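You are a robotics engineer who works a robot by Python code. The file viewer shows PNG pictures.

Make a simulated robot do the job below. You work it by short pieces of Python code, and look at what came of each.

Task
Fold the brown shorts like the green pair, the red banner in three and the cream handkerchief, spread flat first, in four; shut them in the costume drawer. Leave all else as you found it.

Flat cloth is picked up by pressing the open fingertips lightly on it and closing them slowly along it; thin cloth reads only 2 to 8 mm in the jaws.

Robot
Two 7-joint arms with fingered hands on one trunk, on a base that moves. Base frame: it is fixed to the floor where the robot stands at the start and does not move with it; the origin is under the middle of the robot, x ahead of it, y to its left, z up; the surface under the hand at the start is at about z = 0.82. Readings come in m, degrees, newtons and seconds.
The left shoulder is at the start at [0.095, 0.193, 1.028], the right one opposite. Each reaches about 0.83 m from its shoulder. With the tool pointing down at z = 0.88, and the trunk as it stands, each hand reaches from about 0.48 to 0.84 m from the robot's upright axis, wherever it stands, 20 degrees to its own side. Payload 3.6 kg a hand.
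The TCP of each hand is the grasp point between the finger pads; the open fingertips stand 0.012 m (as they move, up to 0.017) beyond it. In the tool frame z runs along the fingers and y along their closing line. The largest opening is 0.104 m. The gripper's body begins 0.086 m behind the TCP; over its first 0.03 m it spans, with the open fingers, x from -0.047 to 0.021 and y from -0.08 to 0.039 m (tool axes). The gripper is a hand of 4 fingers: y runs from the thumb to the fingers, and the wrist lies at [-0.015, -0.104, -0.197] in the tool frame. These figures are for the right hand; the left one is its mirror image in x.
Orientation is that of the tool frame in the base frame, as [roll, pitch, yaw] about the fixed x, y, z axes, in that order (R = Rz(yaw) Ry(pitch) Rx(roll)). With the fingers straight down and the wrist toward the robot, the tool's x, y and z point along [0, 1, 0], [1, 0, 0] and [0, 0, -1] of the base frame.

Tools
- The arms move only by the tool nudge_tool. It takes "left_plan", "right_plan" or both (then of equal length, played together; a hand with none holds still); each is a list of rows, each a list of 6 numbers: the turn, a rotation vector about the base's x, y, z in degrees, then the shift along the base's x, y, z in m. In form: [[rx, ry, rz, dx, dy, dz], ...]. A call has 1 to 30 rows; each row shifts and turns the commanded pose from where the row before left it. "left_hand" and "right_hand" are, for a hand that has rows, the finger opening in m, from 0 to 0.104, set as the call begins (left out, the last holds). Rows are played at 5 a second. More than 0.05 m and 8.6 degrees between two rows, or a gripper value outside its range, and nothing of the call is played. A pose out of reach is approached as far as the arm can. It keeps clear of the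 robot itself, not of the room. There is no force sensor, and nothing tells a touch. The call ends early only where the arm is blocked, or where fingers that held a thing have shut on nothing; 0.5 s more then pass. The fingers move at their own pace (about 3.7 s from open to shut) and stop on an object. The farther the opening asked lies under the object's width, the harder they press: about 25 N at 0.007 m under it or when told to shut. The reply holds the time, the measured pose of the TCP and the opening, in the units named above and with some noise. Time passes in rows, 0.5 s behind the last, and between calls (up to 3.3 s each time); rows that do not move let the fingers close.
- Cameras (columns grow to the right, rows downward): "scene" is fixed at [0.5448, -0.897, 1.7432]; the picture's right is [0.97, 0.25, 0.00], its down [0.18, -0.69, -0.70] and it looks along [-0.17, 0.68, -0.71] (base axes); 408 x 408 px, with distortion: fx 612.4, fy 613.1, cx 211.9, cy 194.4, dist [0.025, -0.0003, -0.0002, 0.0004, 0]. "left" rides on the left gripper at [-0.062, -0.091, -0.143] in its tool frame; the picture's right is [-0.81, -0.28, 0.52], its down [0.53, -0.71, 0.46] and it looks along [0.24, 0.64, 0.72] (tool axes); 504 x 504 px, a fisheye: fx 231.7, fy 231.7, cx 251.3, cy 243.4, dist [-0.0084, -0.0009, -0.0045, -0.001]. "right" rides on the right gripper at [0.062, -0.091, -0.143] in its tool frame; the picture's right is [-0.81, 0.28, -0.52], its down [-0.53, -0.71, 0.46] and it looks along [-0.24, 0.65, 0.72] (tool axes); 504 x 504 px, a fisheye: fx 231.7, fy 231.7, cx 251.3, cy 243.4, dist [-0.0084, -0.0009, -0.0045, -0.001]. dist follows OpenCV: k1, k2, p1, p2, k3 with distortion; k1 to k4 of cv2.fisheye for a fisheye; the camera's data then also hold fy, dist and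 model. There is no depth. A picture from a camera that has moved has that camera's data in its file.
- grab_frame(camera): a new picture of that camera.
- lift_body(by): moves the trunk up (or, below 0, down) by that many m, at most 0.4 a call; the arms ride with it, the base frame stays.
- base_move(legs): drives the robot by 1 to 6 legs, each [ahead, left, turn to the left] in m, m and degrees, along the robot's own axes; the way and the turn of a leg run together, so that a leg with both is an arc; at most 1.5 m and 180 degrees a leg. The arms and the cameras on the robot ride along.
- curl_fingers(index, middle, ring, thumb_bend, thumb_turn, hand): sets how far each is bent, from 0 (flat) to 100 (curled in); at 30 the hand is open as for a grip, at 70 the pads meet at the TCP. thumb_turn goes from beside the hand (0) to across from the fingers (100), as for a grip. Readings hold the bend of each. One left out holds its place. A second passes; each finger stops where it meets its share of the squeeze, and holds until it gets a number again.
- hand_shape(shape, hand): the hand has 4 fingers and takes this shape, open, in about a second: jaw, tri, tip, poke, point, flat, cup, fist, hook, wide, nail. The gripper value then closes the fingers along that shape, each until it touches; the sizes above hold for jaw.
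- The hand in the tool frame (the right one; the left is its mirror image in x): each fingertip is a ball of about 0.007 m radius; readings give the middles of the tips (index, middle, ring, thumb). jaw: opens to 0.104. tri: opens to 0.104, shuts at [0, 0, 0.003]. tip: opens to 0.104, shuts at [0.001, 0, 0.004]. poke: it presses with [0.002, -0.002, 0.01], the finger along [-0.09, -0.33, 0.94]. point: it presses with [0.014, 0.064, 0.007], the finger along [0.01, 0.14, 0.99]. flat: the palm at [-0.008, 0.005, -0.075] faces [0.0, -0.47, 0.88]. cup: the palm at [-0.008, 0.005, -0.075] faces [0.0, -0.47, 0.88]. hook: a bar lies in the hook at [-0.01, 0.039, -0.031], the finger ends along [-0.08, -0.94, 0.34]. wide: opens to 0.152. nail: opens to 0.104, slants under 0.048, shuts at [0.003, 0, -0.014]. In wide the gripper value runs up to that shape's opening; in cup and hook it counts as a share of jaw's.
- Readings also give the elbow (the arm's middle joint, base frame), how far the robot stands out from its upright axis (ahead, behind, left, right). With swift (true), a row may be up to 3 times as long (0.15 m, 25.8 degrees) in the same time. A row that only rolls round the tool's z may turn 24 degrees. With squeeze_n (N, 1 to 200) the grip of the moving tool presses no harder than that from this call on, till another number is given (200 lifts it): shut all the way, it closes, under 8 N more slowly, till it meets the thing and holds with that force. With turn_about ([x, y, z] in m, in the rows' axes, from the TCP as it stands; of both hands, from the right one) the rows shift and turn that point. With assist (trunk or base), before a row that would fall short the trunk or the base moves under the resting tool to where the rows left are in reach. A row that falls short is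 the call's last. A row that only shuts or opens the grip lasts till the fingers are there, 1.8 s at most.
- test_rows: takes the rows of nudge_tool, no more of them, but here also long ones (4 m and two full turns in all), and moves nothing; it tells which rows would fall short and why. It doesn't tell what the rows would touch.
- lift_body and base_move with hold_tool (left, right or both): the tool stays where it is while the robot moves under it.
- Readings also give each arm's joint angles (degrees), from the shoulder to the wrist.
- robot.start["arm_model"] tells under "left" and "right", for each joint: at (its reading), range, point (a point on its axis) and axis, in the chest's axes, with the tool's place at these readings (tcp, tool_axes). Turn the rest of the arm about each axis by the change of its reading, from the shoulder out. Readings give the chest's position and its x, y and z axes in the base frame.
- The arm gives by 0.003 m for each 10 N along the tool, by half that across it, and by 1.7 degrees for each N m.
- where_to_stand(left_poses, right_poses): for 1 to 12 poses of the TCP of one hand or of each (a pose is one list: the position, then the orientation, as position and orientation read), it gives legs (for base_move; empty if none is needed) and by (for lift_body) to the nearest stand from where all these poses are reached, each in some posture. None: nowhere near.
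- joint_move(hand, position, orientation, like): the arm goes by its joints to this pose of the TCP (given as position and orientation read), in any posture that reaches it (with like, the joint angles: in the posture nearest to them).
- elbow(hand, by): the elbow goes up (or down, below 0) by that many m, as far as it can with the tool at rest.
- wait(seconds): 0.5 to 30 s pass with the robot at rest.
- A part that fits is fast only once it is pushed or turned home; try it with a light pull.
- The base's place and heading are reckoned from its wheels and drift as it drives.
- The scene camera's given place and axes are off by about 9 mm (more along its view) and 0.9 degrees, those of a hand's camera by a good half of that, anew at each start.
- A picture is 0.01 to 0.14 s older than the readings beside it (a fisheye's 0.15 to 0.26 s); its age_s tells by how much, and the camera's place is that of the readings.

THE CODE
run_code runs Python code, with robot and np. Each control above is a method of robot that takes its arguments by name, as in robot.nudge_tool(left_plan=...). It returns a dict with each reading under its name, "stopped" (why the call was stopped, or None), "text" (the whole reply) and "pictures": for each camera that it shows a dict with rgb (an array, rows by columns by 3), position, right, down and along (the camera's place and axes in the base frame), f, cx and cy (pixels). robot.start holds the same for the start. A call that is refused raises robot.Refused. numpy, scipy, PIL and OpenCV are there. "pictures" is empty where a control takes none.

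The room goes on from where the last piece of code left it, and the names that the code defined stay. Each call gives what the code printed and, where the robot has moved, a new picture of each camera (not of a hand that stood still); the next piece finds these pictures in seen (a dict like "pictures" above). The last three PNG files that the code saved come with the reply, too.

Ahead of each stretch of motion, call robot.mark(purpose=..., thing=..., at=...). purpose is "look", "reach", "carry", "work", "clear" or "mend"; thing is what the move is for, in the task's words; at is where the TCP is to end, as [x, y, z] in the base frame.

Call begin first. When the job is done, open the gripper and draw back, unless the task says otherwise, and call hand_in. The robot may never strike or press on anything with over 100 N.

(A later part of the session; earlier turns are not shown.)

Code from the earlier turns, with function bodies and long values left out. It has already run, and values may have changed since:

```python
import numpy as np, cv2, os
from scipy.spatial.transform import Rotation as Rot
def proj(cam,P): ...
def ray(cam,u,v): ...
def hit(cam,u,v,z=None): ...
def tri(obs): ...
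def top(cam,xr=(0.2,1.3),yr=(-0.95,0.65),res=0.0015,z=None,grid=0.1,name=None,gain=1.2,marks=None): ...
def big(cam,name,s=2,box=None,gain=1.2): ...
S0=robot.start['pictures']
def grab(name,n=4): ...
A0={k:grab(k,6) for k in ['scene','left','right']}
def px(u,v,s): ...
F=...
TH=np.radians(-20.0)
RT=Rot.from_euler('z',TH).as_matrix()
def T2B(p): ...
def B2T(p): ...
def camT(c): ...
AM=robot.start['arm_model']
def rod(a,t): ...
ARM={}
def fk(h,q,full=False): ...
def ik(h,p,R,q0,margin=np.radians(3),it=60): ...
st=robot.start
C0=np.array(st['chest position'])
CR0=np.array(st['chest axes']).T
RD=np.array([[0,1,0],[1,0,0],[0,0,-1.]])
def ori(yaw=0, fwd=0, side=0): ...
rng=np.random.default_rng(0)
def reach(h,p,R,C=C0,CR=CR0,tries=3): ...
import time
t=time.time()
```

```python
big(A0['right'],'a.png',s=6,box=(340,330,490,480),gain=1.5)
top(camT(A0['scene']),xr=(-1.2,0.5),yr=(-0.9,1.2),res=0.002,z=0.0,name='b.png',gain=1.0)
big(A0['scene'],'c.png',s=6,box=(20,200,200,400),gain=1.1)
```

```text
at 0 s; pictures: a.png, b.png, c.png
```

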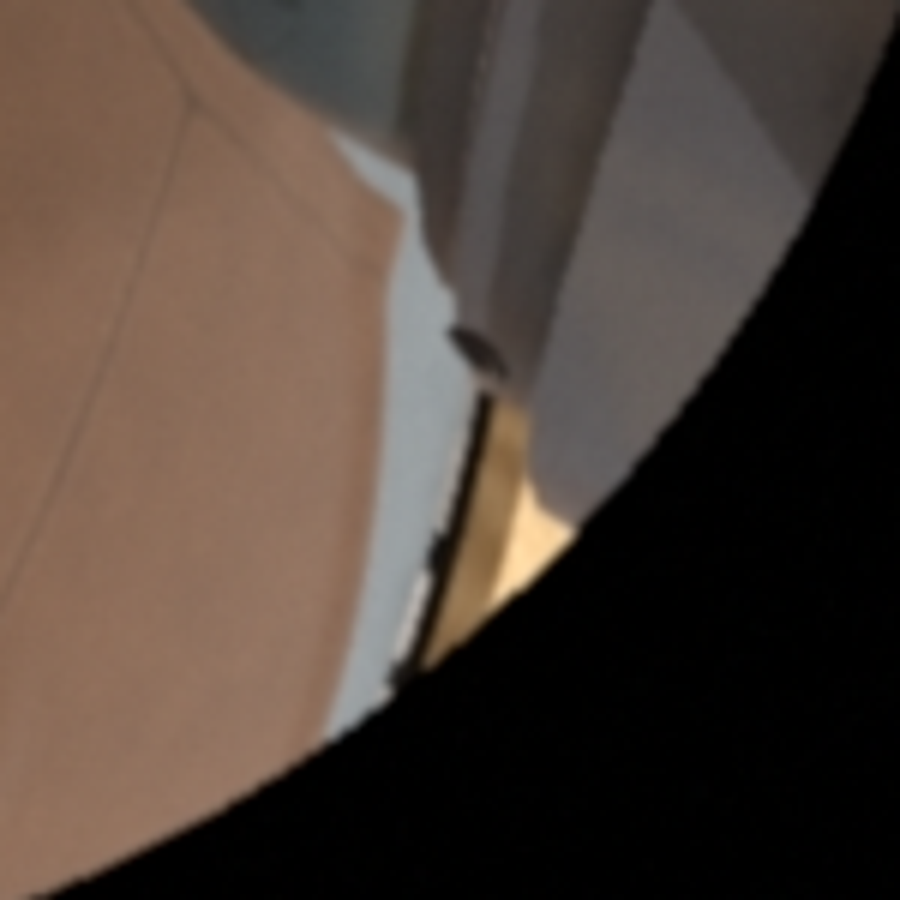

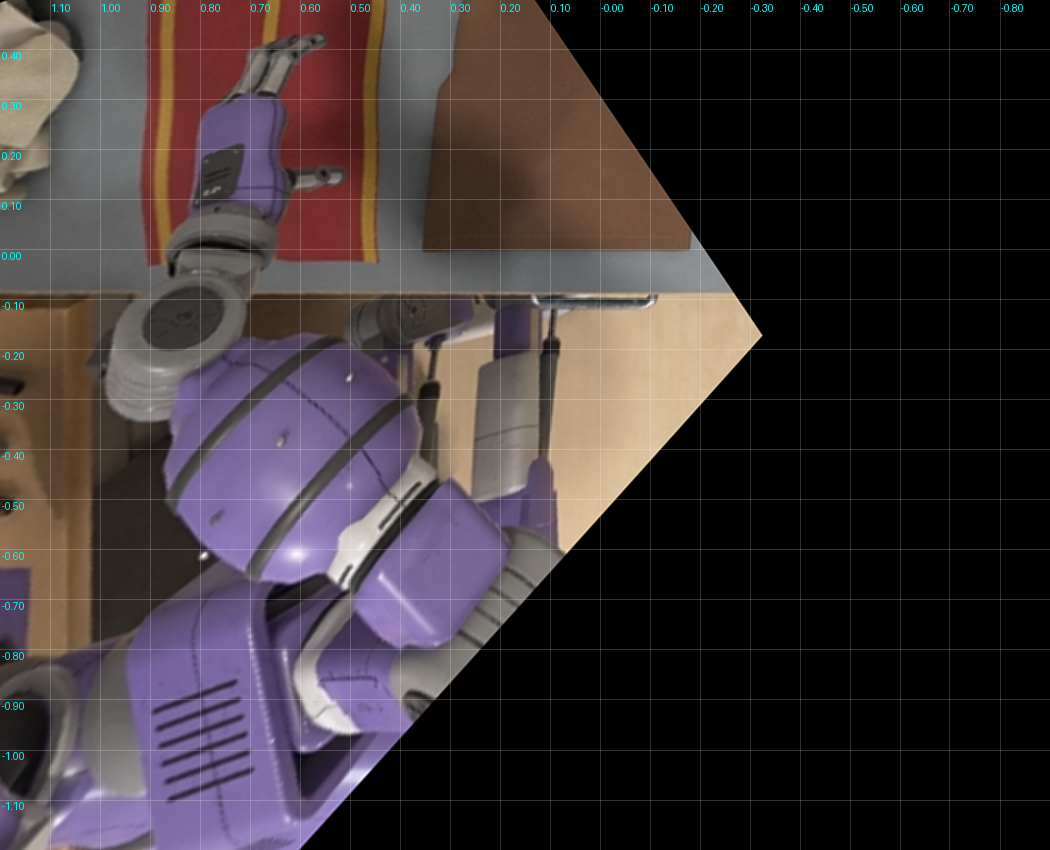

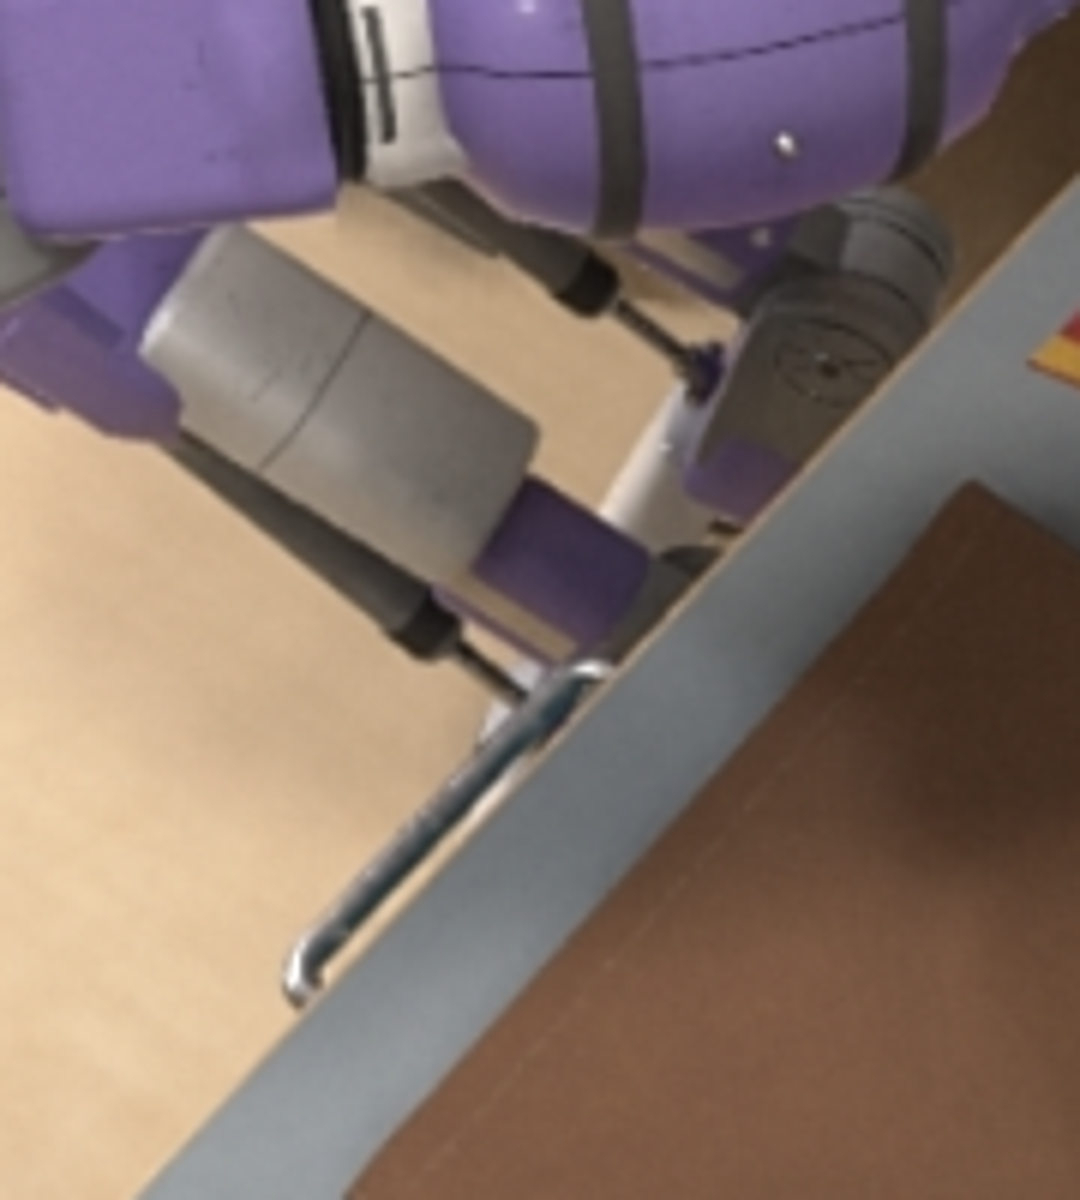

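```python
def Rz(d): return Rot.from_euler('z',d,degrees=True).as_matrix()
def chest_at(b,C=None,CR=None):
    C=C0 if C is None else C; CR=CR0 if CR is None else CR
    R=Rz(b[2]); return np.array([b[0],b[1],0])+R@C, R@CR
def sol(h,p,R,b,tries=5,q0=None):
    C,CR=chest_at(b); pc=CR.T@(np.array(p)-C); Rc=CR.T@R; out=[]
    seeds=[ARM[h]['at'] if q0 is None else q0]+[np.radians(s) for s in ([27,118,20,118,94,-55,44],[132,54,-65,121,74,-98,62],[60,40,-20,70,60,-40,30],[90,30,0,50,0,-40,0],[90,60,-60,60,120,-60,60])]
    for s in seeds[:tries]:
        q,n=ik(h,pc,Rc,s,it=50)
        if n<1e-3:
            _,_,P,_=fk(h,q,True); return q,P@CR.T+C
    return None,n
# symmetric joint convention check
print(fk('right',ARM['left']['at'])[0],fk('left',ARM['left']['at'])[0])
def show(h,p,R,b):
    q,P=sol(h,p,R,b)
    return 'NO %.3f'%P if q is None else 'q=%s elbow=%s'%(np.round(np.degrees(q)).astype(int),np.round(P[3],2))
for b in [(0.06,-0.5,-15),(0.08,-0.45,-20),(0.08,-0.4,-25)]:
    print(b)
    print('  L',show('left',[0.845,-0.63,0.83],ori(-75,0,45),b))
    print('  R',show('right',[0.415,-0.745,0.83],ori(90,0,0),b))
for b in [(0.06,-0.25,-15),(0.08,-0.2,-20),(0.08,-0.15,-25)]:
    print(b)
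    print('  L',show('left',[0.845,-0.27,0.85],ori(-75,20,45),b))
    print('  R',show('right',[0.415,-0.15,0.85],ori(90,-20,0),b))
print(ori(-90,0,45)[:,2],ori(90,-20,0)[:,2])
def pose6(pT,RT_):
    return list(map(float,np.r_[T2B(pT),Rot.from_matrix(RT@RT_).as_euler('xyz',degrees=True)]))
r=robot.where_to_stand(left_poses=[pose6([0.845,-0.63,0.83],ori(-75,0,45))],right_poses=[pose6([0.415,-0.745,0.83],ori(90,0,0))]); print(r['text'])
r=robot.where_to_stand(left_poses=[pose6([0.845,-0.27,0.85],ori(-75,20,45))],right_poses=[pose6([0.415,-0.15,0.85],ori(90,-20,0))]); print(r['text'])
```

```text
[ 0.37682333 -0.17502987  0.21158729] [0.3769 0.175  0.2115]
(0.06, -0.5, -15)
  L q=[121  21 -89  63  51 -39 -16] elbow=[ 0.51 -0.34  1.  ]
  R q=[-16 125  43 119 140 -50 -73] elbow=[ 0.2  -0.99  1.13]
(0.08, -0.45, -20)
  L q=[120  23 -89  68  44 -44  -7] elbow=[ 0.55 -0.31  1.  ]
  R q=[-17 125  43 114 143 -56 -81] elbow=[ 0.18 -0.95  1.13]
(0.08, -0.4, -25)
  L q=[120  22 -88  65  43 -46  -5] elbow=[ 0.56 -0.31  1.  ]
  R q=[-22 129  47 103 146 -63 -89] elbow=[ 0.16 -0.9   1.12]
(0.06, -0.25, -15)
  L q=[116  46 -87  82  41 -19   1] elbow=[0.48 0.05 0.99]
  R q=[124  -9 -81  99  89 -83   3] elbow=[ 0.42 -0.47  1.02]
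(0.08, -0.2, -20)
  L q=[112  49 -82  90  28 -27  12] elbow=[0.52 0.08 0.98]
  R q=[124  -5 -80 107  90 -83   2] elbow=[ 0.41 -0.47  1.02]
(0.08, -0.15, -25)
  L q=[111  50 -81  91  23 -31  18] elbow=[0.54 0.09 0.97]
  R q=[124  -2 -80 110  92 -84  -4] elbow=[ 0.38 -0.46  1.02]
[ 7.07106781e-01  1.57009246e-16 -7.07106781e-01] [-7.59437276e-17 -3.42020143e-01 -9.39692621e-01]
legs: [[0.075, -0.45, 0.0], [0.0, 0.0, -30.0]]
by: 0.0
legs: [[0.075, -0.375, 0.0]]
by: 0.0
at 0 s; pictures: scene
```

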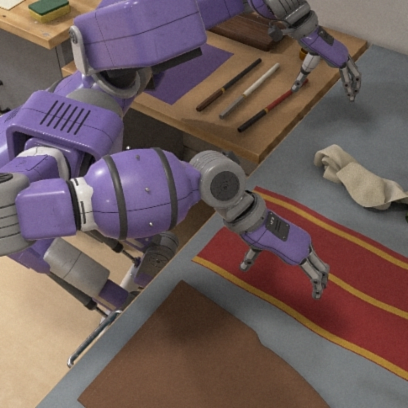

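```python
ST={}
def upd(r):
    for k,v in r.items():
        if k not in('pictures','text'): ST[k]=v
    return r
upd(robot.start)
def baseT():
    b=ST['robot x, y, heading']; p=B2T([b[0],b[1],0]); return np.array([p[0],p[1],b[2]-np.degrees(TH)])
def poseT(h):
    return B2T(ST[h+'_position']), RT.T@Rot.from_euler('xyz',ST[h+'_orientation'],degrees=True).as_matrix()
def leg_to(u,v,hd,b=None):
    b=baseT() if b is None else b
    d=Rz(-b[2])[:2,:2]@np.array([u-b[0],v-b[1]]); ph=np.radians(hd-b[2])
    if abs(ph)>1e-4:
        V=np.array([[np.sin(ph),-(1-np.cos(ph))],[1-np.cos(ph),np.sin(ph)]])/ph; d=np.linalg.solve(V,d)
    return [float(d[0]),float(d[1]),float(np.degrees(ph))]
def rep(r=None):
    if r is not None and r.get('stopped'): print('STOPPED',r['stopped'])
    print('t',ST['time_s'],'base',np.round(baseT(),3),'chest',np.round(B2T(ST['chest position']),3),'bow',round(float(np.degrees(np.arcsin(-ST['chest axes'][0][2]))),1))
    for h in['left','right']:
        p,R=poseT(h); print(h,np.round(p,4),'z',np.round(R[:,2],2),'y',np.round(R[:,1],2),'w',ST[h+'_width'],'q',ST[h+'_joint angles'],'elb',np.round(B2T(ST[h+'_elbow']),2))
def mark(p,t,at): robot.mark(purpose=p,thing=t,at=[float(x) for x in T2B(at)])
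mark('reach','brown shorts',[0.415,-0.745,0.83])
r=upd(robot.base_move(legs=[leg_to(0.03,-0.25,-3)])); rep(r); print(r['text'])
A1={k:grab(k,4) for k in ['scene','left','right']}
for k in ['left','right']: top(camT(A1[k]),xr=(-0.1,1.1),yr=(-1.4,0.5),res=0.0016,z=0.818,name='t_%s.png'%k,gain=1.3)
```

```text
t 3.2 base [ 0.028 -0.257 -3.5  ] chest [ 0.109 -0.262  1.04 ] bow 36.5
left [ 0.548  -0.115   0.9864] z [ 0. -0. -1.] y [ 1.   -0.06  0.  ] w 0.1037 q [132.5, 54.2, -65.1, 121.4, 74.4, -98.1, 62.2] elb [0.35 0.15 1.06]
right [ 0.5122 -0.5902  0.9699] z [ 0. -0. -1.] y [ 1.   -0.06  0.  ] w 0.1037 q [27.0, 118.7, 20.7, 118.9, 94.6, -55.4, 43.9] elb [ 0.15 -0.73  1.18]
time_s: 3.2
left_position: [0.4756, -0.2955, 0.9864]
left_orientation: [180.0, 0.0, 66.3]
left_width: 0.1037
left_shape: jaw
left_bend: [30.0, 30.0, 30.0, 30.0, 97.0]
left_fingertips: [[-0.0059, 0.0582, 0.0033], [0.0113, 0.0589, 0.0042], [0.028, 0.0596, -0.0001], [0.0003, -0.0586, 0.0019]]
left_joint angles: [132.5, 54.2, -65.1, 121.4, 74.4, -98.1, 62.2]
left_elbow: [0.385, 0.023, 1.062]
right_position: [0.2794, -0.7298, 0.9699]
right_orientation: [180.0, 0.0, 66.3]
right_width: 0.1037
right_shape: jaw
right_bend: [30.0, 30.0, 30.0, 30.0, 97.0]
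right_fingertips: [[0.0062, 0.0581, 0.0033], [-0.0105, 0.0584, 0.0044], [-0.0277, 0.0591, 0.0005], [0.0004, -0.0593, 0.0017]]
right_joint angles: [27.0, 118.7, 20.7, 118.9, 94.6, -55.4, 43.9]
right_elbow: [-0.11, -0.733, 1.18]
trunk travel left (down, up): [-0.256, 0.28]
robot x, y, heading: [-0.0612, -0.2513, -23.5]
stands out: [0.58, 0.29, 0.5, 0.54]
chest position: [0.0127, -0.2831, 1.0402]
chest axes: [[0.7363, -0.3236, -0.5943], [0.4025, 0.9154, 0.0002], [0.5439, -0.2394, 0.8043]]
at 3 s; pictures: scene, right, left, t_left.png, t_right.png
```

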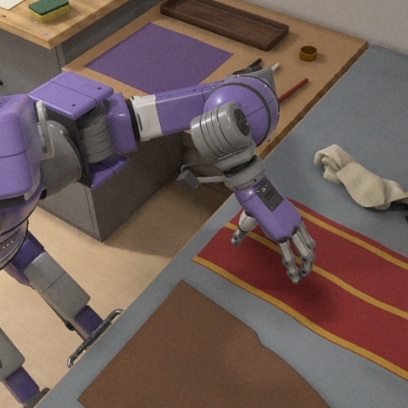

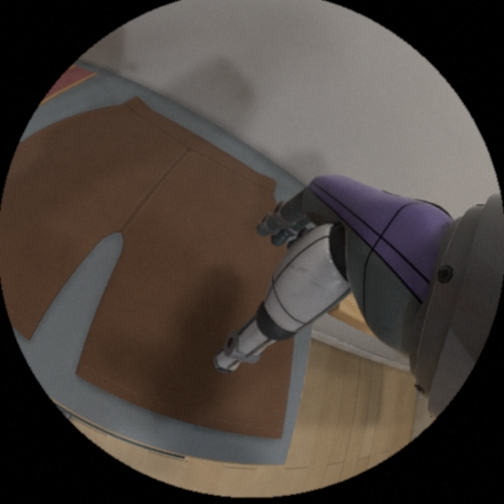

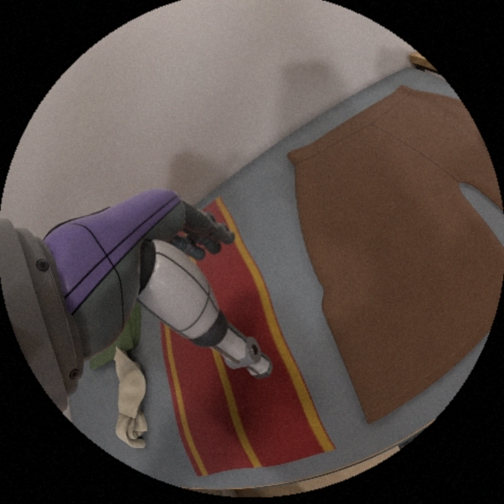

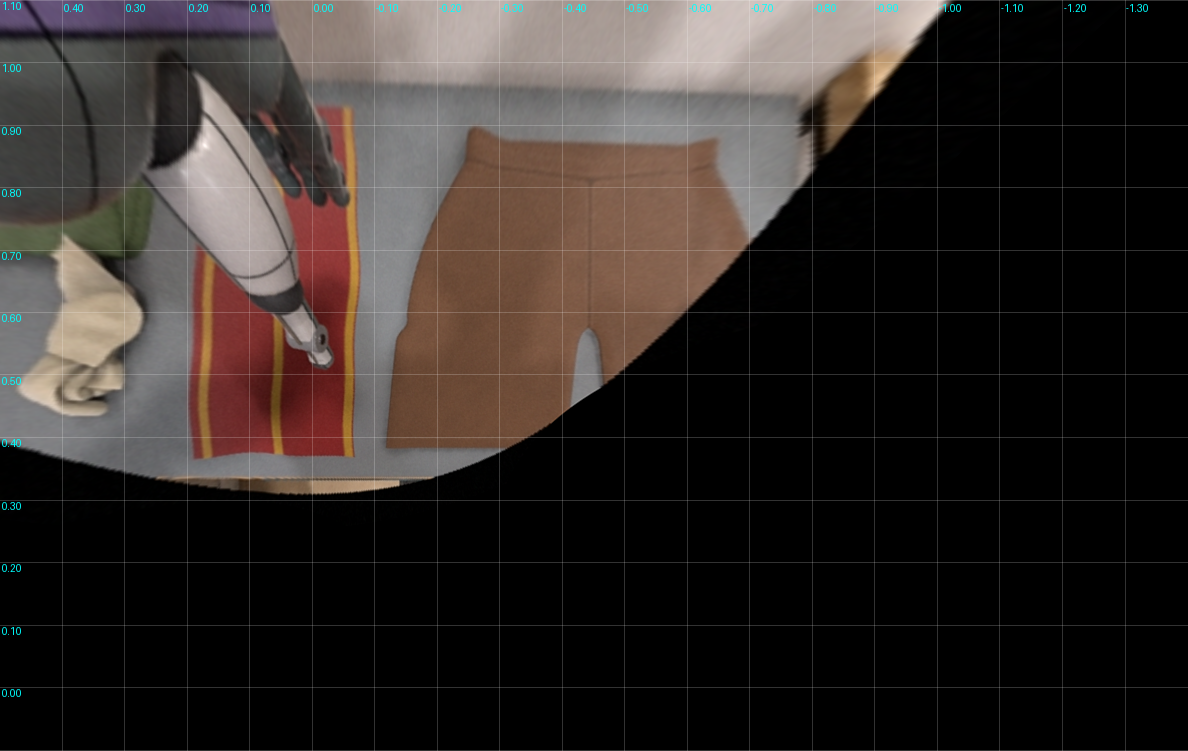

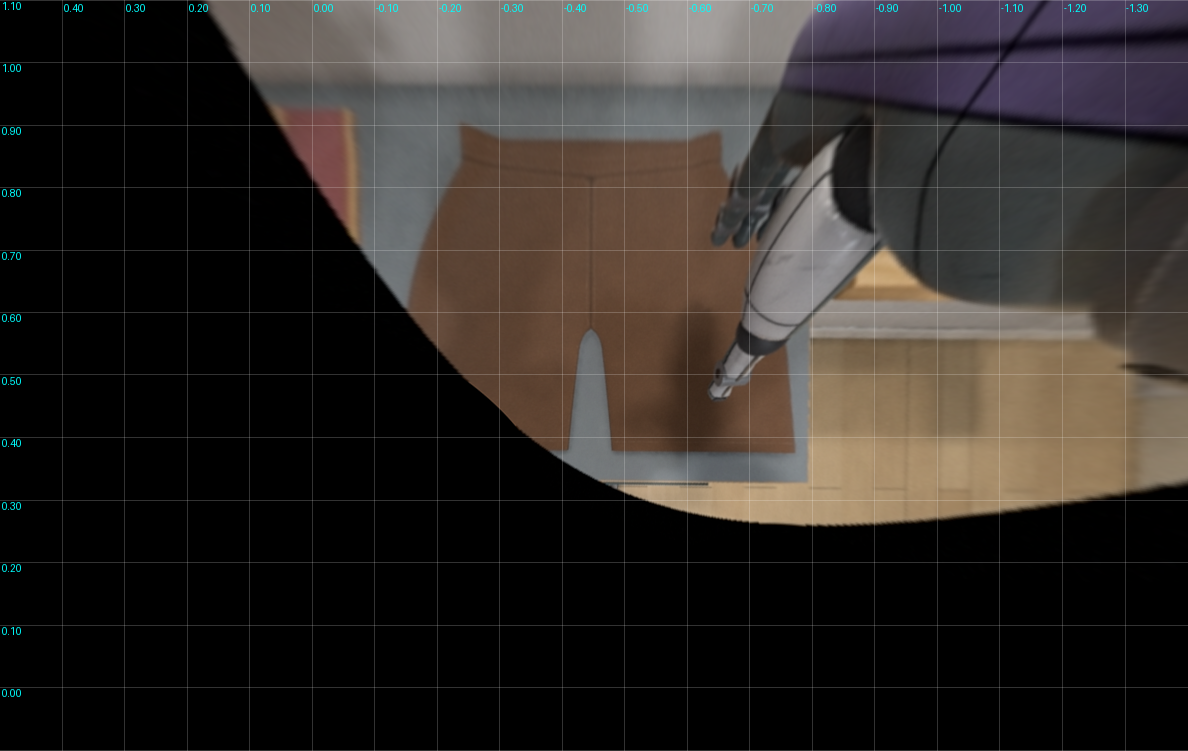

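```python
def unrect(cam,col,row,xr,yr,res,z):
    P=np.array([xr[1]-row*res,yr[1]-col*res,z]); return (cam,*proj(cam,P))
xr,yr,res=(-0.1,1.1),(-1.4,0.5),0.0016
L1,R1,Sc=camT(A1['left']),camT(A1['right']),camT(A1['scene'])
for n,(a,b) in {'waistL':((471,127),(460,122)),'waistR':((718,138),(721,131)),'T':((590,180),(591,178)),'crotch':((589,328),(591,329)),'banFR':((352,106),(355,108))}.items():
    print(n,tri([unrect(L1,*a,xr,yr,res,0.818),unrect(R1,*b,xr,yr,res,0.818)]))
top(R1,xr=(0.3,0.98),yr=(-0.85,-0.05),res=0.0008,z=0.82,name='a.png',gain=1.7,grid=0.05)
top(Sc,xr=(0.25,0.85),yr=(-0.5,0.45),res=0.0008,z=0.82,name='b.png',gain=1.3,grid=0.05)
big(A1['right'],'c.png',s=5,box=(20,320,320,504),gain=1.5)
```

```text
waistL (array([ 0.87914047, -0.25047951,  0.83208485]), [0.001394811965897682, 0.0013967950429778684])
waistR (array([ 0.88268409, -0.65146681,  0.81924165]), [0.003091117138425153, 0.003091337022080701])
T (array([ 0.81421623, -0.44548092,  0.81745227]), [0.001049345359211319, 0.0010505382672171047])
crotch (array([ 0.57572897, -0.44480223,  0.81505802]), [0.0005634201060919733, 0.000563564919845514])
banFR (array([ 0.93305838, -0.06277472,  0.81544171]), [0.0007784695629059803, 0.0007828372825938915])
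at 3 s; pictures: a.png, b.png, c.png
```

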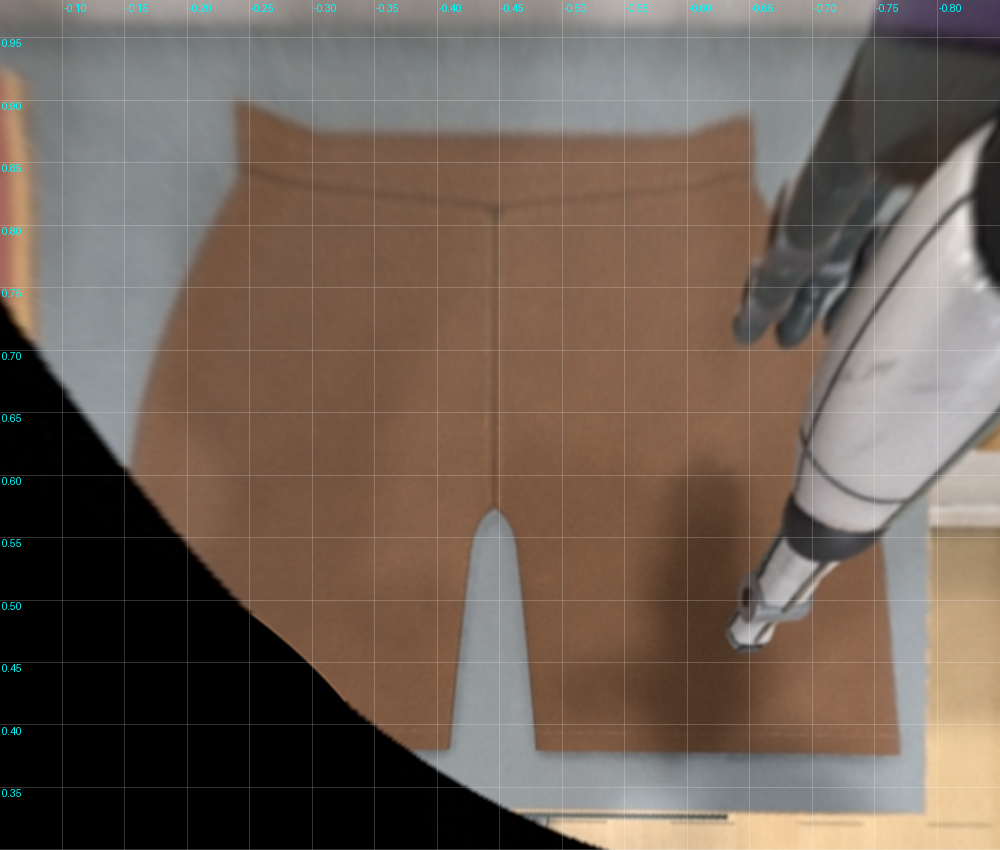

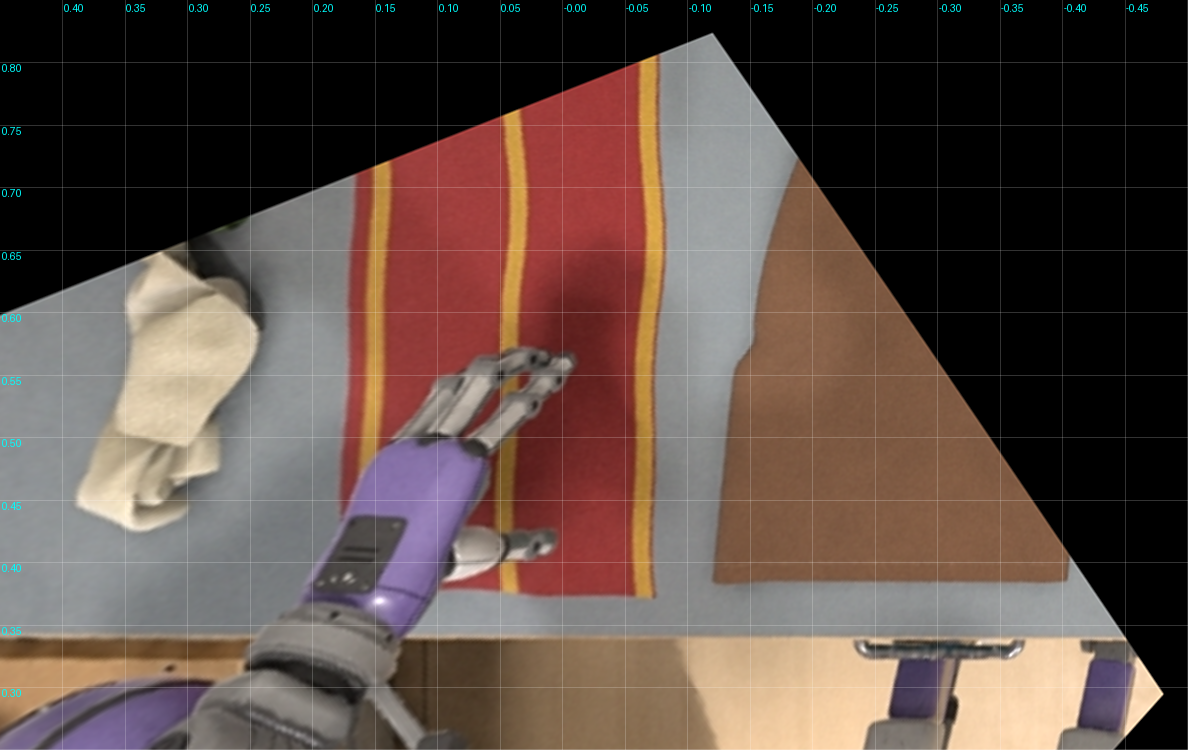

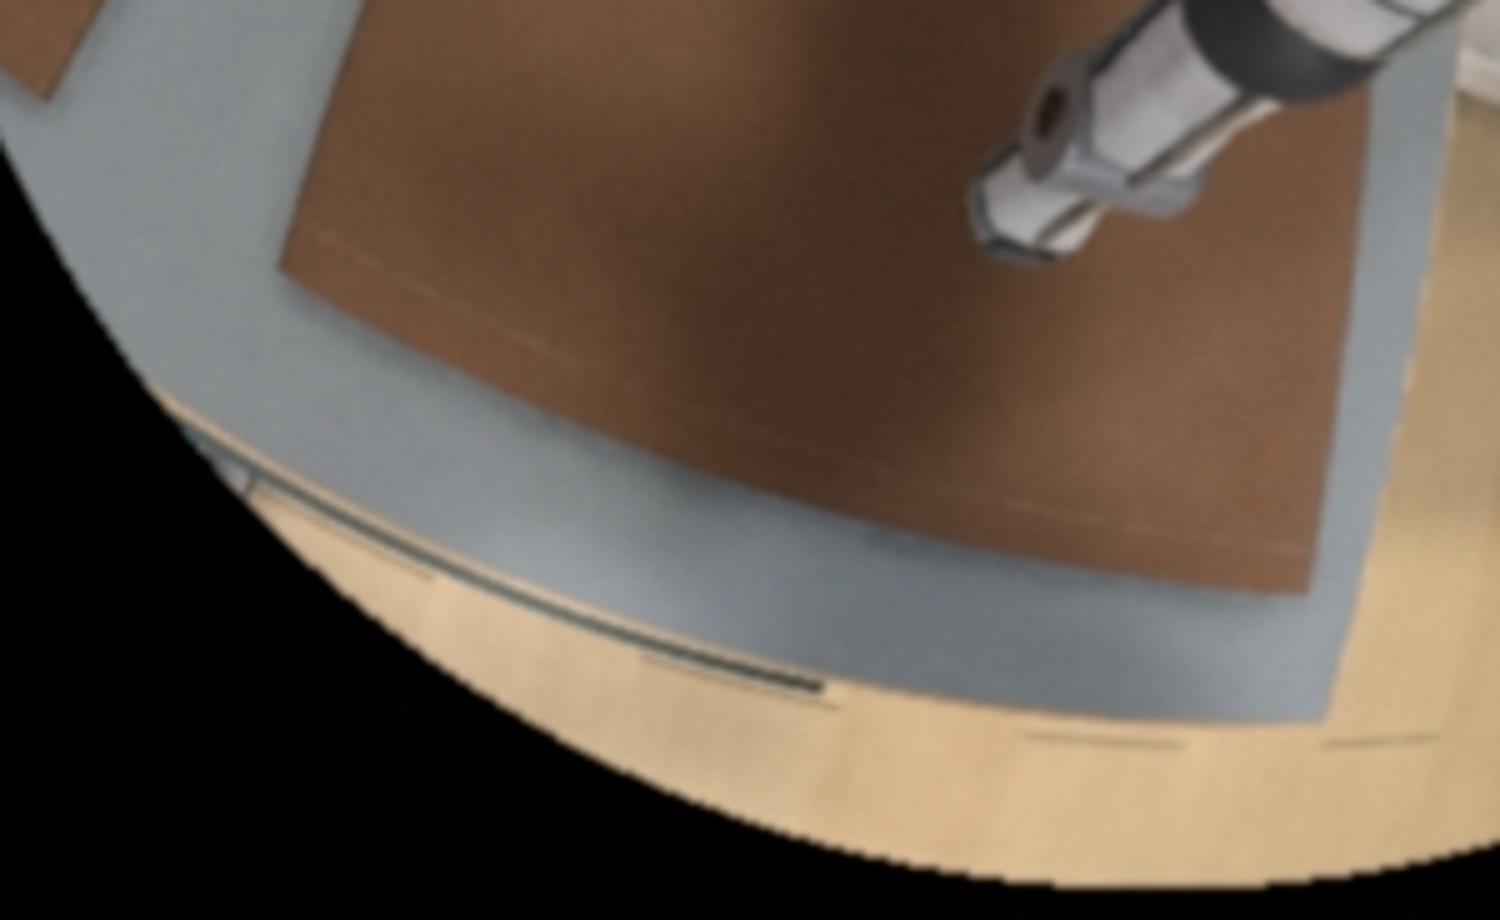

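```python
print('left knee',tri([(S0['scene'],20+890/6,200+250/6),(S0['left'],*px(903,945,2.2))]))
big(A0['left'],'a.png',s=8,box=(370,330,504,464),gain=1.3)
def rel_to_now(p,R,b):
    n=baseT(); Q=Rz(n[2]-b[2]); return Q@(np.array(p,float)-[b[0],b[1],0])+[n[0],n[1],0], Q@R
def row(p0,R0,p1,R1):
    return [float(x) for x in np.r_[T2B(Rot.from_matrix(R1@R0.T).as_rotvec(degrees=True)),T2B(np.array(p1)-np.array(p0))]]
def test_seq(seq):
    # seq: list of (base,(pL,RL),(pR,RR))
    cur={h:poseT(h) for h in['left','right']}; pl={'left':[],'right':[]}
    for b,L,R_ in seq:
        for h,x in(('left',L),('right',R_)):
            n=cur[h] if x is None else rel_to_now(*x,b); pl[h].append(row(*cur[h],*n)); cur[h]=n
    return robot.test_rows(left_plan=pl['left'],right_plan=pl['right'])['text']
b0=(0.06,-0.75,20); b1=(0.06,-0.42,20)
seqA=[(b0,([0.45,-0.66,0.93],ori(-60,0,0)),([0.75,-0.75,0.93],ori(50,0,-30))),
 (b0,([0.41,-0.73,0.83],ori(-85,0,0)),([0.845,-0.62,0.83],ori(80,0,-45))),
 (b0,([0.41,-0.62,1.0],ori(-85,10,0)),([0.845,-0.56,0.9],ori(80,0,-45))),
 (b1,([0.41,-0.29,1.0],ori(-85,20,0)),([0.845,-0.35,0.9],ori(80,-15,-45))),
 (b1,([0.41,-0.19,0.85],ori(-90,35,0)),([0.845,-0.31,0.85],ori(80,-25,-45)))]
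print(test_seq(seqA))
b0=(0.07,-0.48,-20); b1=(0.07,-0.13,-20)
seqB=[(b0,([0.75,-0.5,0.93],ori(-50,0,30)),([0.45,-0.78,0.93],ori(50,0,0))),
 (b0,([0.845,-0.62,0.83],ori(-80,0,45)),([0.41,-0.73,0.83],ori(85,0,0))),
 (b0,([0.845,-0.56,0.9],ori(-80,0,45)),([0.41,-0.62,1.0],ori(85,-10,0))),
 (b1,([0.845,-0.35,0.9],ori(-80,15,40)),([0.41,-0.29,1.0],ori(85,-15,0))),
 (b1,([0.845,-0.31,0.85],ori(-80,25,35)),([0.41,-0.19,0.85],ori(85,-20,0)))]
print(test_seq(seqB))
```

```text
left knee (array([0.17234185, 0.12063153, 0.45872238]), [0.010197023761616547, 0.010197309037340382])
right hand would fall short: row 2, 3, 4, 5 (row 2: joint 2 at its end (1 is at the shoulder); short by 0.016 m and 3.0 degrees; another posture of the arm reaches the last pose; with assist the robot looks for a place from which the rows are in reach)
left fingertips at the last pose, as now bent (base frame): [[0.313, -0.357, 0.881], [0.324, -0.369, 0.881], [0.337, -0.38, 0.884], [0.383, -0.291, 0.814]]
right fingertips at the last pose, as now bent (base frame): [[0.623, -0.68, 0.82], [0.635, -0.687, 0.83], [0.645, -0.691, 0.843], [0.541, -0.745, 0.874]]
right hand would fall short: row 5 (row 5: joint 2 at its end (1 is at the shoulder); short by 0.146 m and 5.0 degrees; another posture of the arm reaches the last pose; with assist the robot looks for a place from which the rows are in reach)
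left fingertips at the last pose, as now bent (base frame): [[0.704, -0.533, 0.869], [0.719, -0.529, 0.878], [0.73, -0.523, 0.89], [0.697, -0.426, 0.824]]
right fingertips at the last pose, as now bent (base frame): [[0.277, -0.278, 0.827], [0.293, -0.28, 0.826], [0.31, -0.281, 0.83], [0.266, -0.387, 0.868]]
at 3 s; pictures: scene, a.png
```

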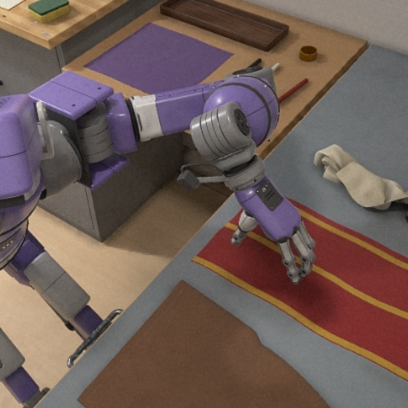

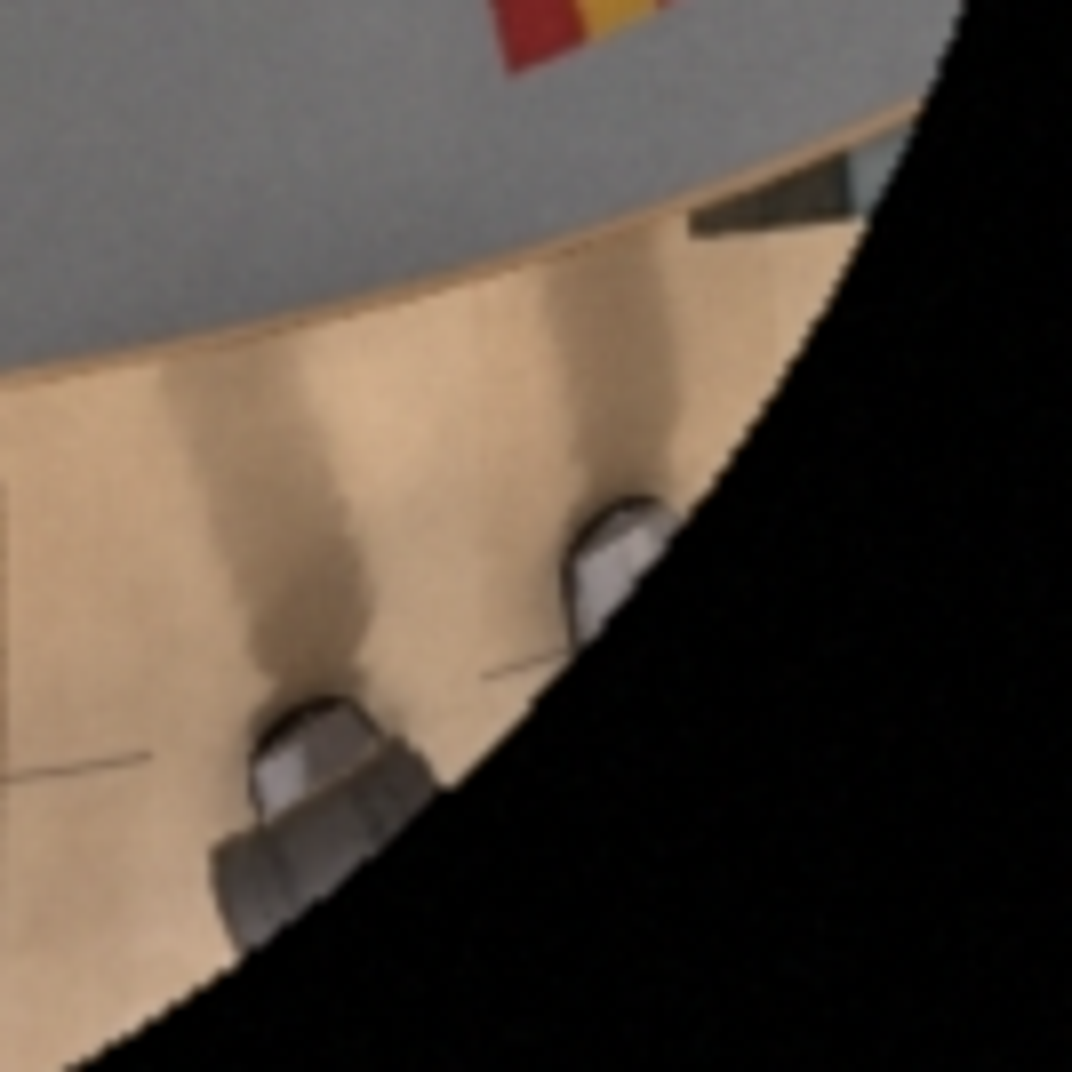

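```python
b0=(0.06,-0.69,20); b1=(0.06,-0.48,20)
seqA=[(b0,([0.45,-0.66,0.93],ori(-60,0,0)),None),
 (b0,([0.405,-0.73,0.83],ori(-85,0,0)),None),
 (b0,([0.405,-0.58,1.02],ori(-85,10,0)),None),
 (b1,([0.405,-0.19,0.85],ori(-90,35,0)),None),
 (b1,([0.405,-0.10,0.86],ori(-90,35,0)),None)]
print(test_seq(seqA))
qR=np.radians([120,22,-88,65,43,-46,-5])
for b,p,R in [(b0,[0.85,-0.615,0.83],ori(80,0,-40)),(b0,[0.85,-0.615,0.83],ori(80,0,-35)),(b0,[0.85,-0.55,0.92],ori(80,-5,-40)),(b1,[0.85,-0.305,0.85],ori(80,-20,-45)),(b1,[0.85,-0.305,0.85],ori(70,-20,-45)),(b1,[0.85,-0.24,0.85],ori(70,-10,-45)),(b1,[0.85,-0.24,0.85],ori(70,-20,-50))]:
    q,P=sol('right',p,R,b,q0=qR); print(p,'NO %.3f'%P if q is None else (np.round(np.degrees(q)),np.round(P[3],2),np.round(P[5],2)))
```

```text
every row is in reach
left fingertips at the last pose, as now bent (base frame): [[0.412, -0.244, 0.891], [0.424, -0.257, 0.891], [0.437, -0.268, 0.894], [0.483, -0.179, 0.824]]
right fingertips at the last pose, as now bent (base frame): [[0.335, -0.747, 0.967], [0.329, -0.763, 0.966], [0.322, -0.779, 0.97], [0.225, -0.706, 0.968]]
[0.85, -0.615, 0.83] (array([121.,  38., -88.,  71.,  69., -37., -33.]), array([ 0.52, -0.91,  1.01]), array([ 0.72, -0.7 ,  0.99]))
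[0.85, -0.615, 0.83] (array([122.,  36., -86.,  65.,  79., -40., -40.]), array([ 0.52, -0.9 ,  1.01]), array([ 0.73, -0.7 ,  1.  ]))
[0.85, -0.55, 0.92] (array([131.,  24., -86.,  57.,  74., -51., -37.]), array([ 0.53, -0.83,  1.05]), array([ 0.72, -0.62,  1.09]))
[0.85, -0.305, 0.85] (array([127.,   9., -92.,  41.,  67., -53., -42.]), array([ 0.52, -0.54,  1.03]), array([ 0.71, -0.33,  1.03]))
[0.85, -0.305, 0.85] (array([127.,   2., -92.,  31.,  64., -56., -34.]), array([ 0.5 , -0.5 ,  1.03]), array([ 0.71, -0.31,  1.03]))
[0.85, -0.24, 0.85] NO 0.003
[0.85, -0.24, 0.85] NO 0.034
at 3 s; pictures: scene
```

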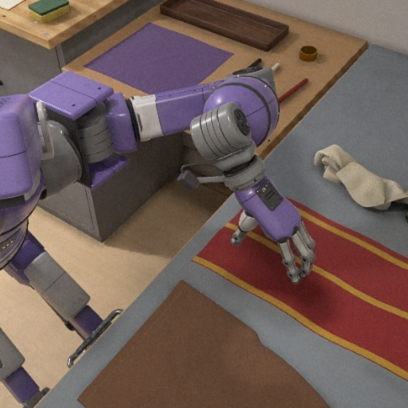

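```python
for vb in [-0.66,-0.63,-0.60]:
    b0=(0.06,vb,20)
    print(vb,test_seq([(b0,([0.45,-0.66,0.93],ori(-60,0,0)),None),(b0,([0.405,-0.735,0.828],ori(-88,0,0)),None),(b0,([0.405,-0.58,1.02],ori(-88,10,0)),None)]).split('\n')[0])
b0=(0.06,-0.65,20); b1=(0.06,-0.42,20)
for b,p,R in [(b0,[0.85,-0.615,0.83],ori(80,0,-30)),(b0,[0.85,-0.615,0.83],ori(85,0,-35)),(b0,[0.85,-0.55,0.92],ori(85,-5,-35)),(b1,[0.85,-0.305,0.85],ori(85,-25,-40)),(b1,[0.85,-0.24,0.85],ori(85,-25,-45)),(b1,[0.85,-0.24,0.85],ori(85,-10,-45))]:
    q,P=sol('right',p,R,b,q0=qR); print(p,'NO %.3f'%P if q is None else (np.round(np.degrees(q)),np.round(P[3],2),np.round(P[5],2)))
```

```text
-0.66 every row is in reach
-0.63 every row is in reach
-0.6 every row is in reach
[0.85, -0.615, 0.83] (array([122.,  40., -85.,  63.,  89., -44., -49.]), array([ 0.52, -0.88,  1.01]), array([ 0.75, -0.7 ,  1.01]))
[0.85, -0.615, 0.83] (array([122.,  42., -87.,  67.,  91., -39., -55.]), array([ 0.51, -0.89,  1.01]), array([ 0.74, -0.71,  1.  ]))
[0.85, -0.55, 0.92] (array([131.,  29., -84.,  56.,  87., -54., -51.]), array([ 0.53, -0.82,  1.05]), array([ 0.74, -0.63,  1.1 ]))
[0.85, -0.305, 0.85] (array([129.,  17., -92.,  47.,  75., -58., -51.]), array([ 0.52, -0.52,  1.04]), array([ 0.73, -0.32,  1.04]))
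[0.85, -0.24, 0.85] (array([127.,   5., -92.,  34.,  72., -54., -53.]), array([ 0.51, -0.46,  1.03]), array([ 0.72, -0.26,  1.03]))
[0.85, -0.24, 0.85] (array([125.,  17., -90.,  52.,  69., -44., -41.]), array([ 0.53, -0.52,  1.02]), array([ 0.71, -0.31,  1.02]))
at 3 s; pictures: scene
```

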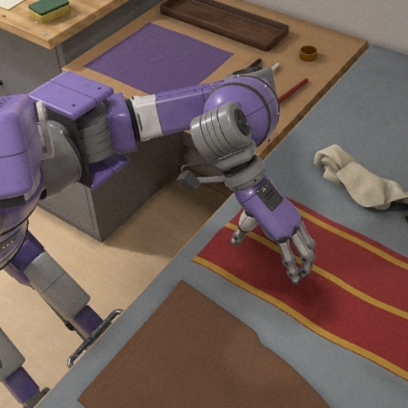

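```python
r=upd(robot.base_move(legs=[leg_to(0.06,-0.61,20)])); rep(r)
def qnow(h): return np.radians(ST[h+'_joint angles'])
def chestT(): return B2T(ST['chest position']), RT.T@np.array(ST['chest axes']).T
def jpath(h,p,R,like):
    C,CR=chestT(); q,n=ik(h,CR.T@(np.array(p)-C),CR.T@R,np.radians(like)); print('target',np.round(np.degrees(q)),n)
    q0=qnow(h)
    for s in np.linspace(0,1,7):
        pp,RR,P,_=fk(h,q0+s*(q-q0),True); print(np.round(CR@pp+C,3),np.round((CR@RR)[:,2],2),'elb',np.round(CR@P[3]+C,2))
    return q
qq=jpath('right',[0.83,-0.625,0.90],ori(85,0,-33),[122,42,-87,67,91,-39,-55])
```

```text
t 6.8 base [ 0.063 -0.604 20.2  ] chest [ 0.136 -0.581  1.04 ] bow 36.4
left [ 0.4775 -0.2688  0.9865] z [ 0.  0. -1.] y [0.94 0.35 0.  ] w 0.1037 q [132.5, 54.2, -65.1, 121.4, 74.4, -98.1, 62.2] elb [ 0.19 -0.1   1.06]
right [ 0.6377 -0.7177  0.9699] z [-0.  0. -1.] y [ 0.94  0.35 -0.  ] w 0.1037 q [27.0, 118.7, 20.7, 118.8, 94.6, -55.4, 43.9] elb [ 0.36 -0.99  1.18]
target [129.  52. -85.  75.  95. -49. -55.] 3.324767938751078e-05
[ 0.638 -0.718  0.97 ] [ 0.  0. -1.] elb [ 0.36 -0.99  1.18]
[ 0.673 -0.797  0.966] [ 0.06  0.07 -1.  ] elb [ 0.34 -1.03  1.13]
[ 0.699 -0.833  0.931] [ 0.09  0.13 -0.99] elb [ 0.34 -1.04  1.06]
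[ 0.729 -0.816  0.888] [ 0.12  0.15 -0.98] elb [ 0.37 -1.03  1.01]
[ 0.763 -0.759  0.861] [ 0.19  0.13 -0.97] elb [ 0.41 -1.    0.99]
[ 0.796 -0.687  0.863] [ 0.32  0.05 -0.94] elb [ 0.46 -0.95  1.  ]
[ 0.83  -0.625  0.9  ] [ 0.54 -0.05 -0.84] elb [ 0.5  -0.9   1.04]
at 7 s; pictures: scene, right, left
```

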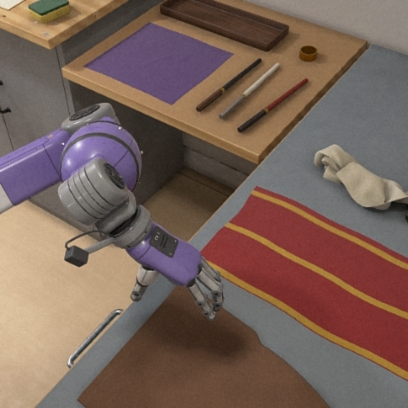

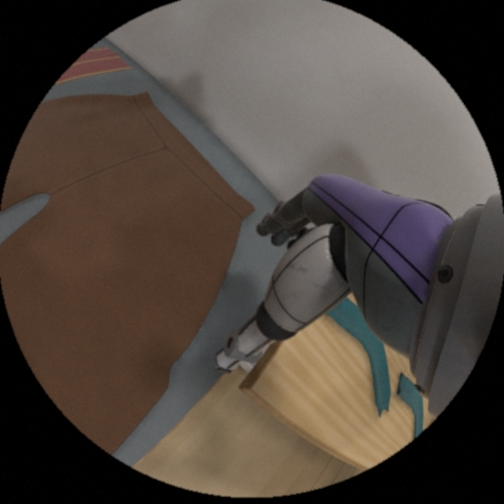

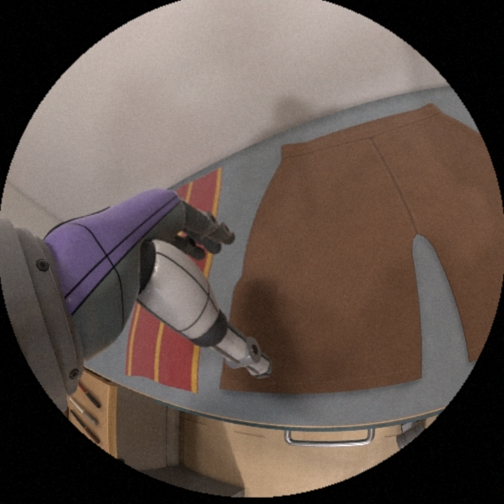

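```python
A2={k:camT(grab(k,4)) for k in ['scene','left','right']}
print('bench corner',tri([(A2['right'],243,386),(R1,331,305)]))
print('waistR',tri([(A2['right'],254,209),(A2['left'],431,104)]))
print('crotch',tri([(A2['right'],50,196),(A2['left'],417,234)]))
print('handle L',tri([(A2['left'],288,442),(A2['scene'],116,311)]),'R',tri([(A2['left'],372,441),(A2['scene'],69,362)]))
top(A2['right'],xr=(0.3,0.98),yr=(-1.1,-0.2),res=0.0008,z=0.82,name='a.png',gain=1.5,grid=0.05)
top(A2['left'],xr=(0.25,0.98),yr=(-0.7,0.2),res=0.0008,z=0.82,name='b.png',gain=1.3,grid=0.05)
qq=jpath('right',[0.80,-0.60,0.96],ori(80,0,-30),[122,42,-87,67,91,-39,-55])
```

```text
bench corner (array([ 0.6126111 , -0.8088993 ,  0.85276347]), [0.0065480698634625975, 0.006547793193900507])
waistR (array([ 0.88216528, -0.64452509,  0.81125044]), [0.0013040711742789033, 0.0013041608322257438])
crotch (array([ 0.57013504, -0.44172462,  0.81671256]), [0.0008767355868078188, 0.0008766525458771222])
handle L (array([ 0.24522724, -0.16728578,  0.65950472]), [0.0026096106662636207, 0.002608678282933252]) R (array([ 0.27612528, -0.33578897,  0.72851197]), [0.00610075681886176, 0.006100454768965251])
target [138.  50. -87.  80.  91. -56. -38.] 8.019846860422608e-05
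[ 0.638 -0.718  0.97 ] [ 0.  0. -1.] elb [ 0.36 -0.99  1.18]
[ 0.669 -0.796  0.97 ] [ 0.06  0.08 -0.99] elb [ 0.33 -1.03  1.13]
[ 0.693 -0.824  0.939] [ 0.08  0.16 -0.98] elb [ 0.34 -1.04  1.06]
[ 0.72  -0.797  0.906] [ 0.09  0.19 -0.98] elb [ 0.37 -1.03  1.01]
[ 0.749 -0.731  0.893] [ 0.14  0.16 -0.98] elb [ 0.42 -0.99  1.  ]
[ 0.775 -0.657  0.91 ] [ 0.27  0.06 -0.96] elb [ 0.47 -0.94  1.02]
[ 0.8  -0.6   0.96] [ 0.49 -0.09 -0.87] elb [ 0.5  -0.89  1.07]
at 7 s; pictures: a.png, b.png
```

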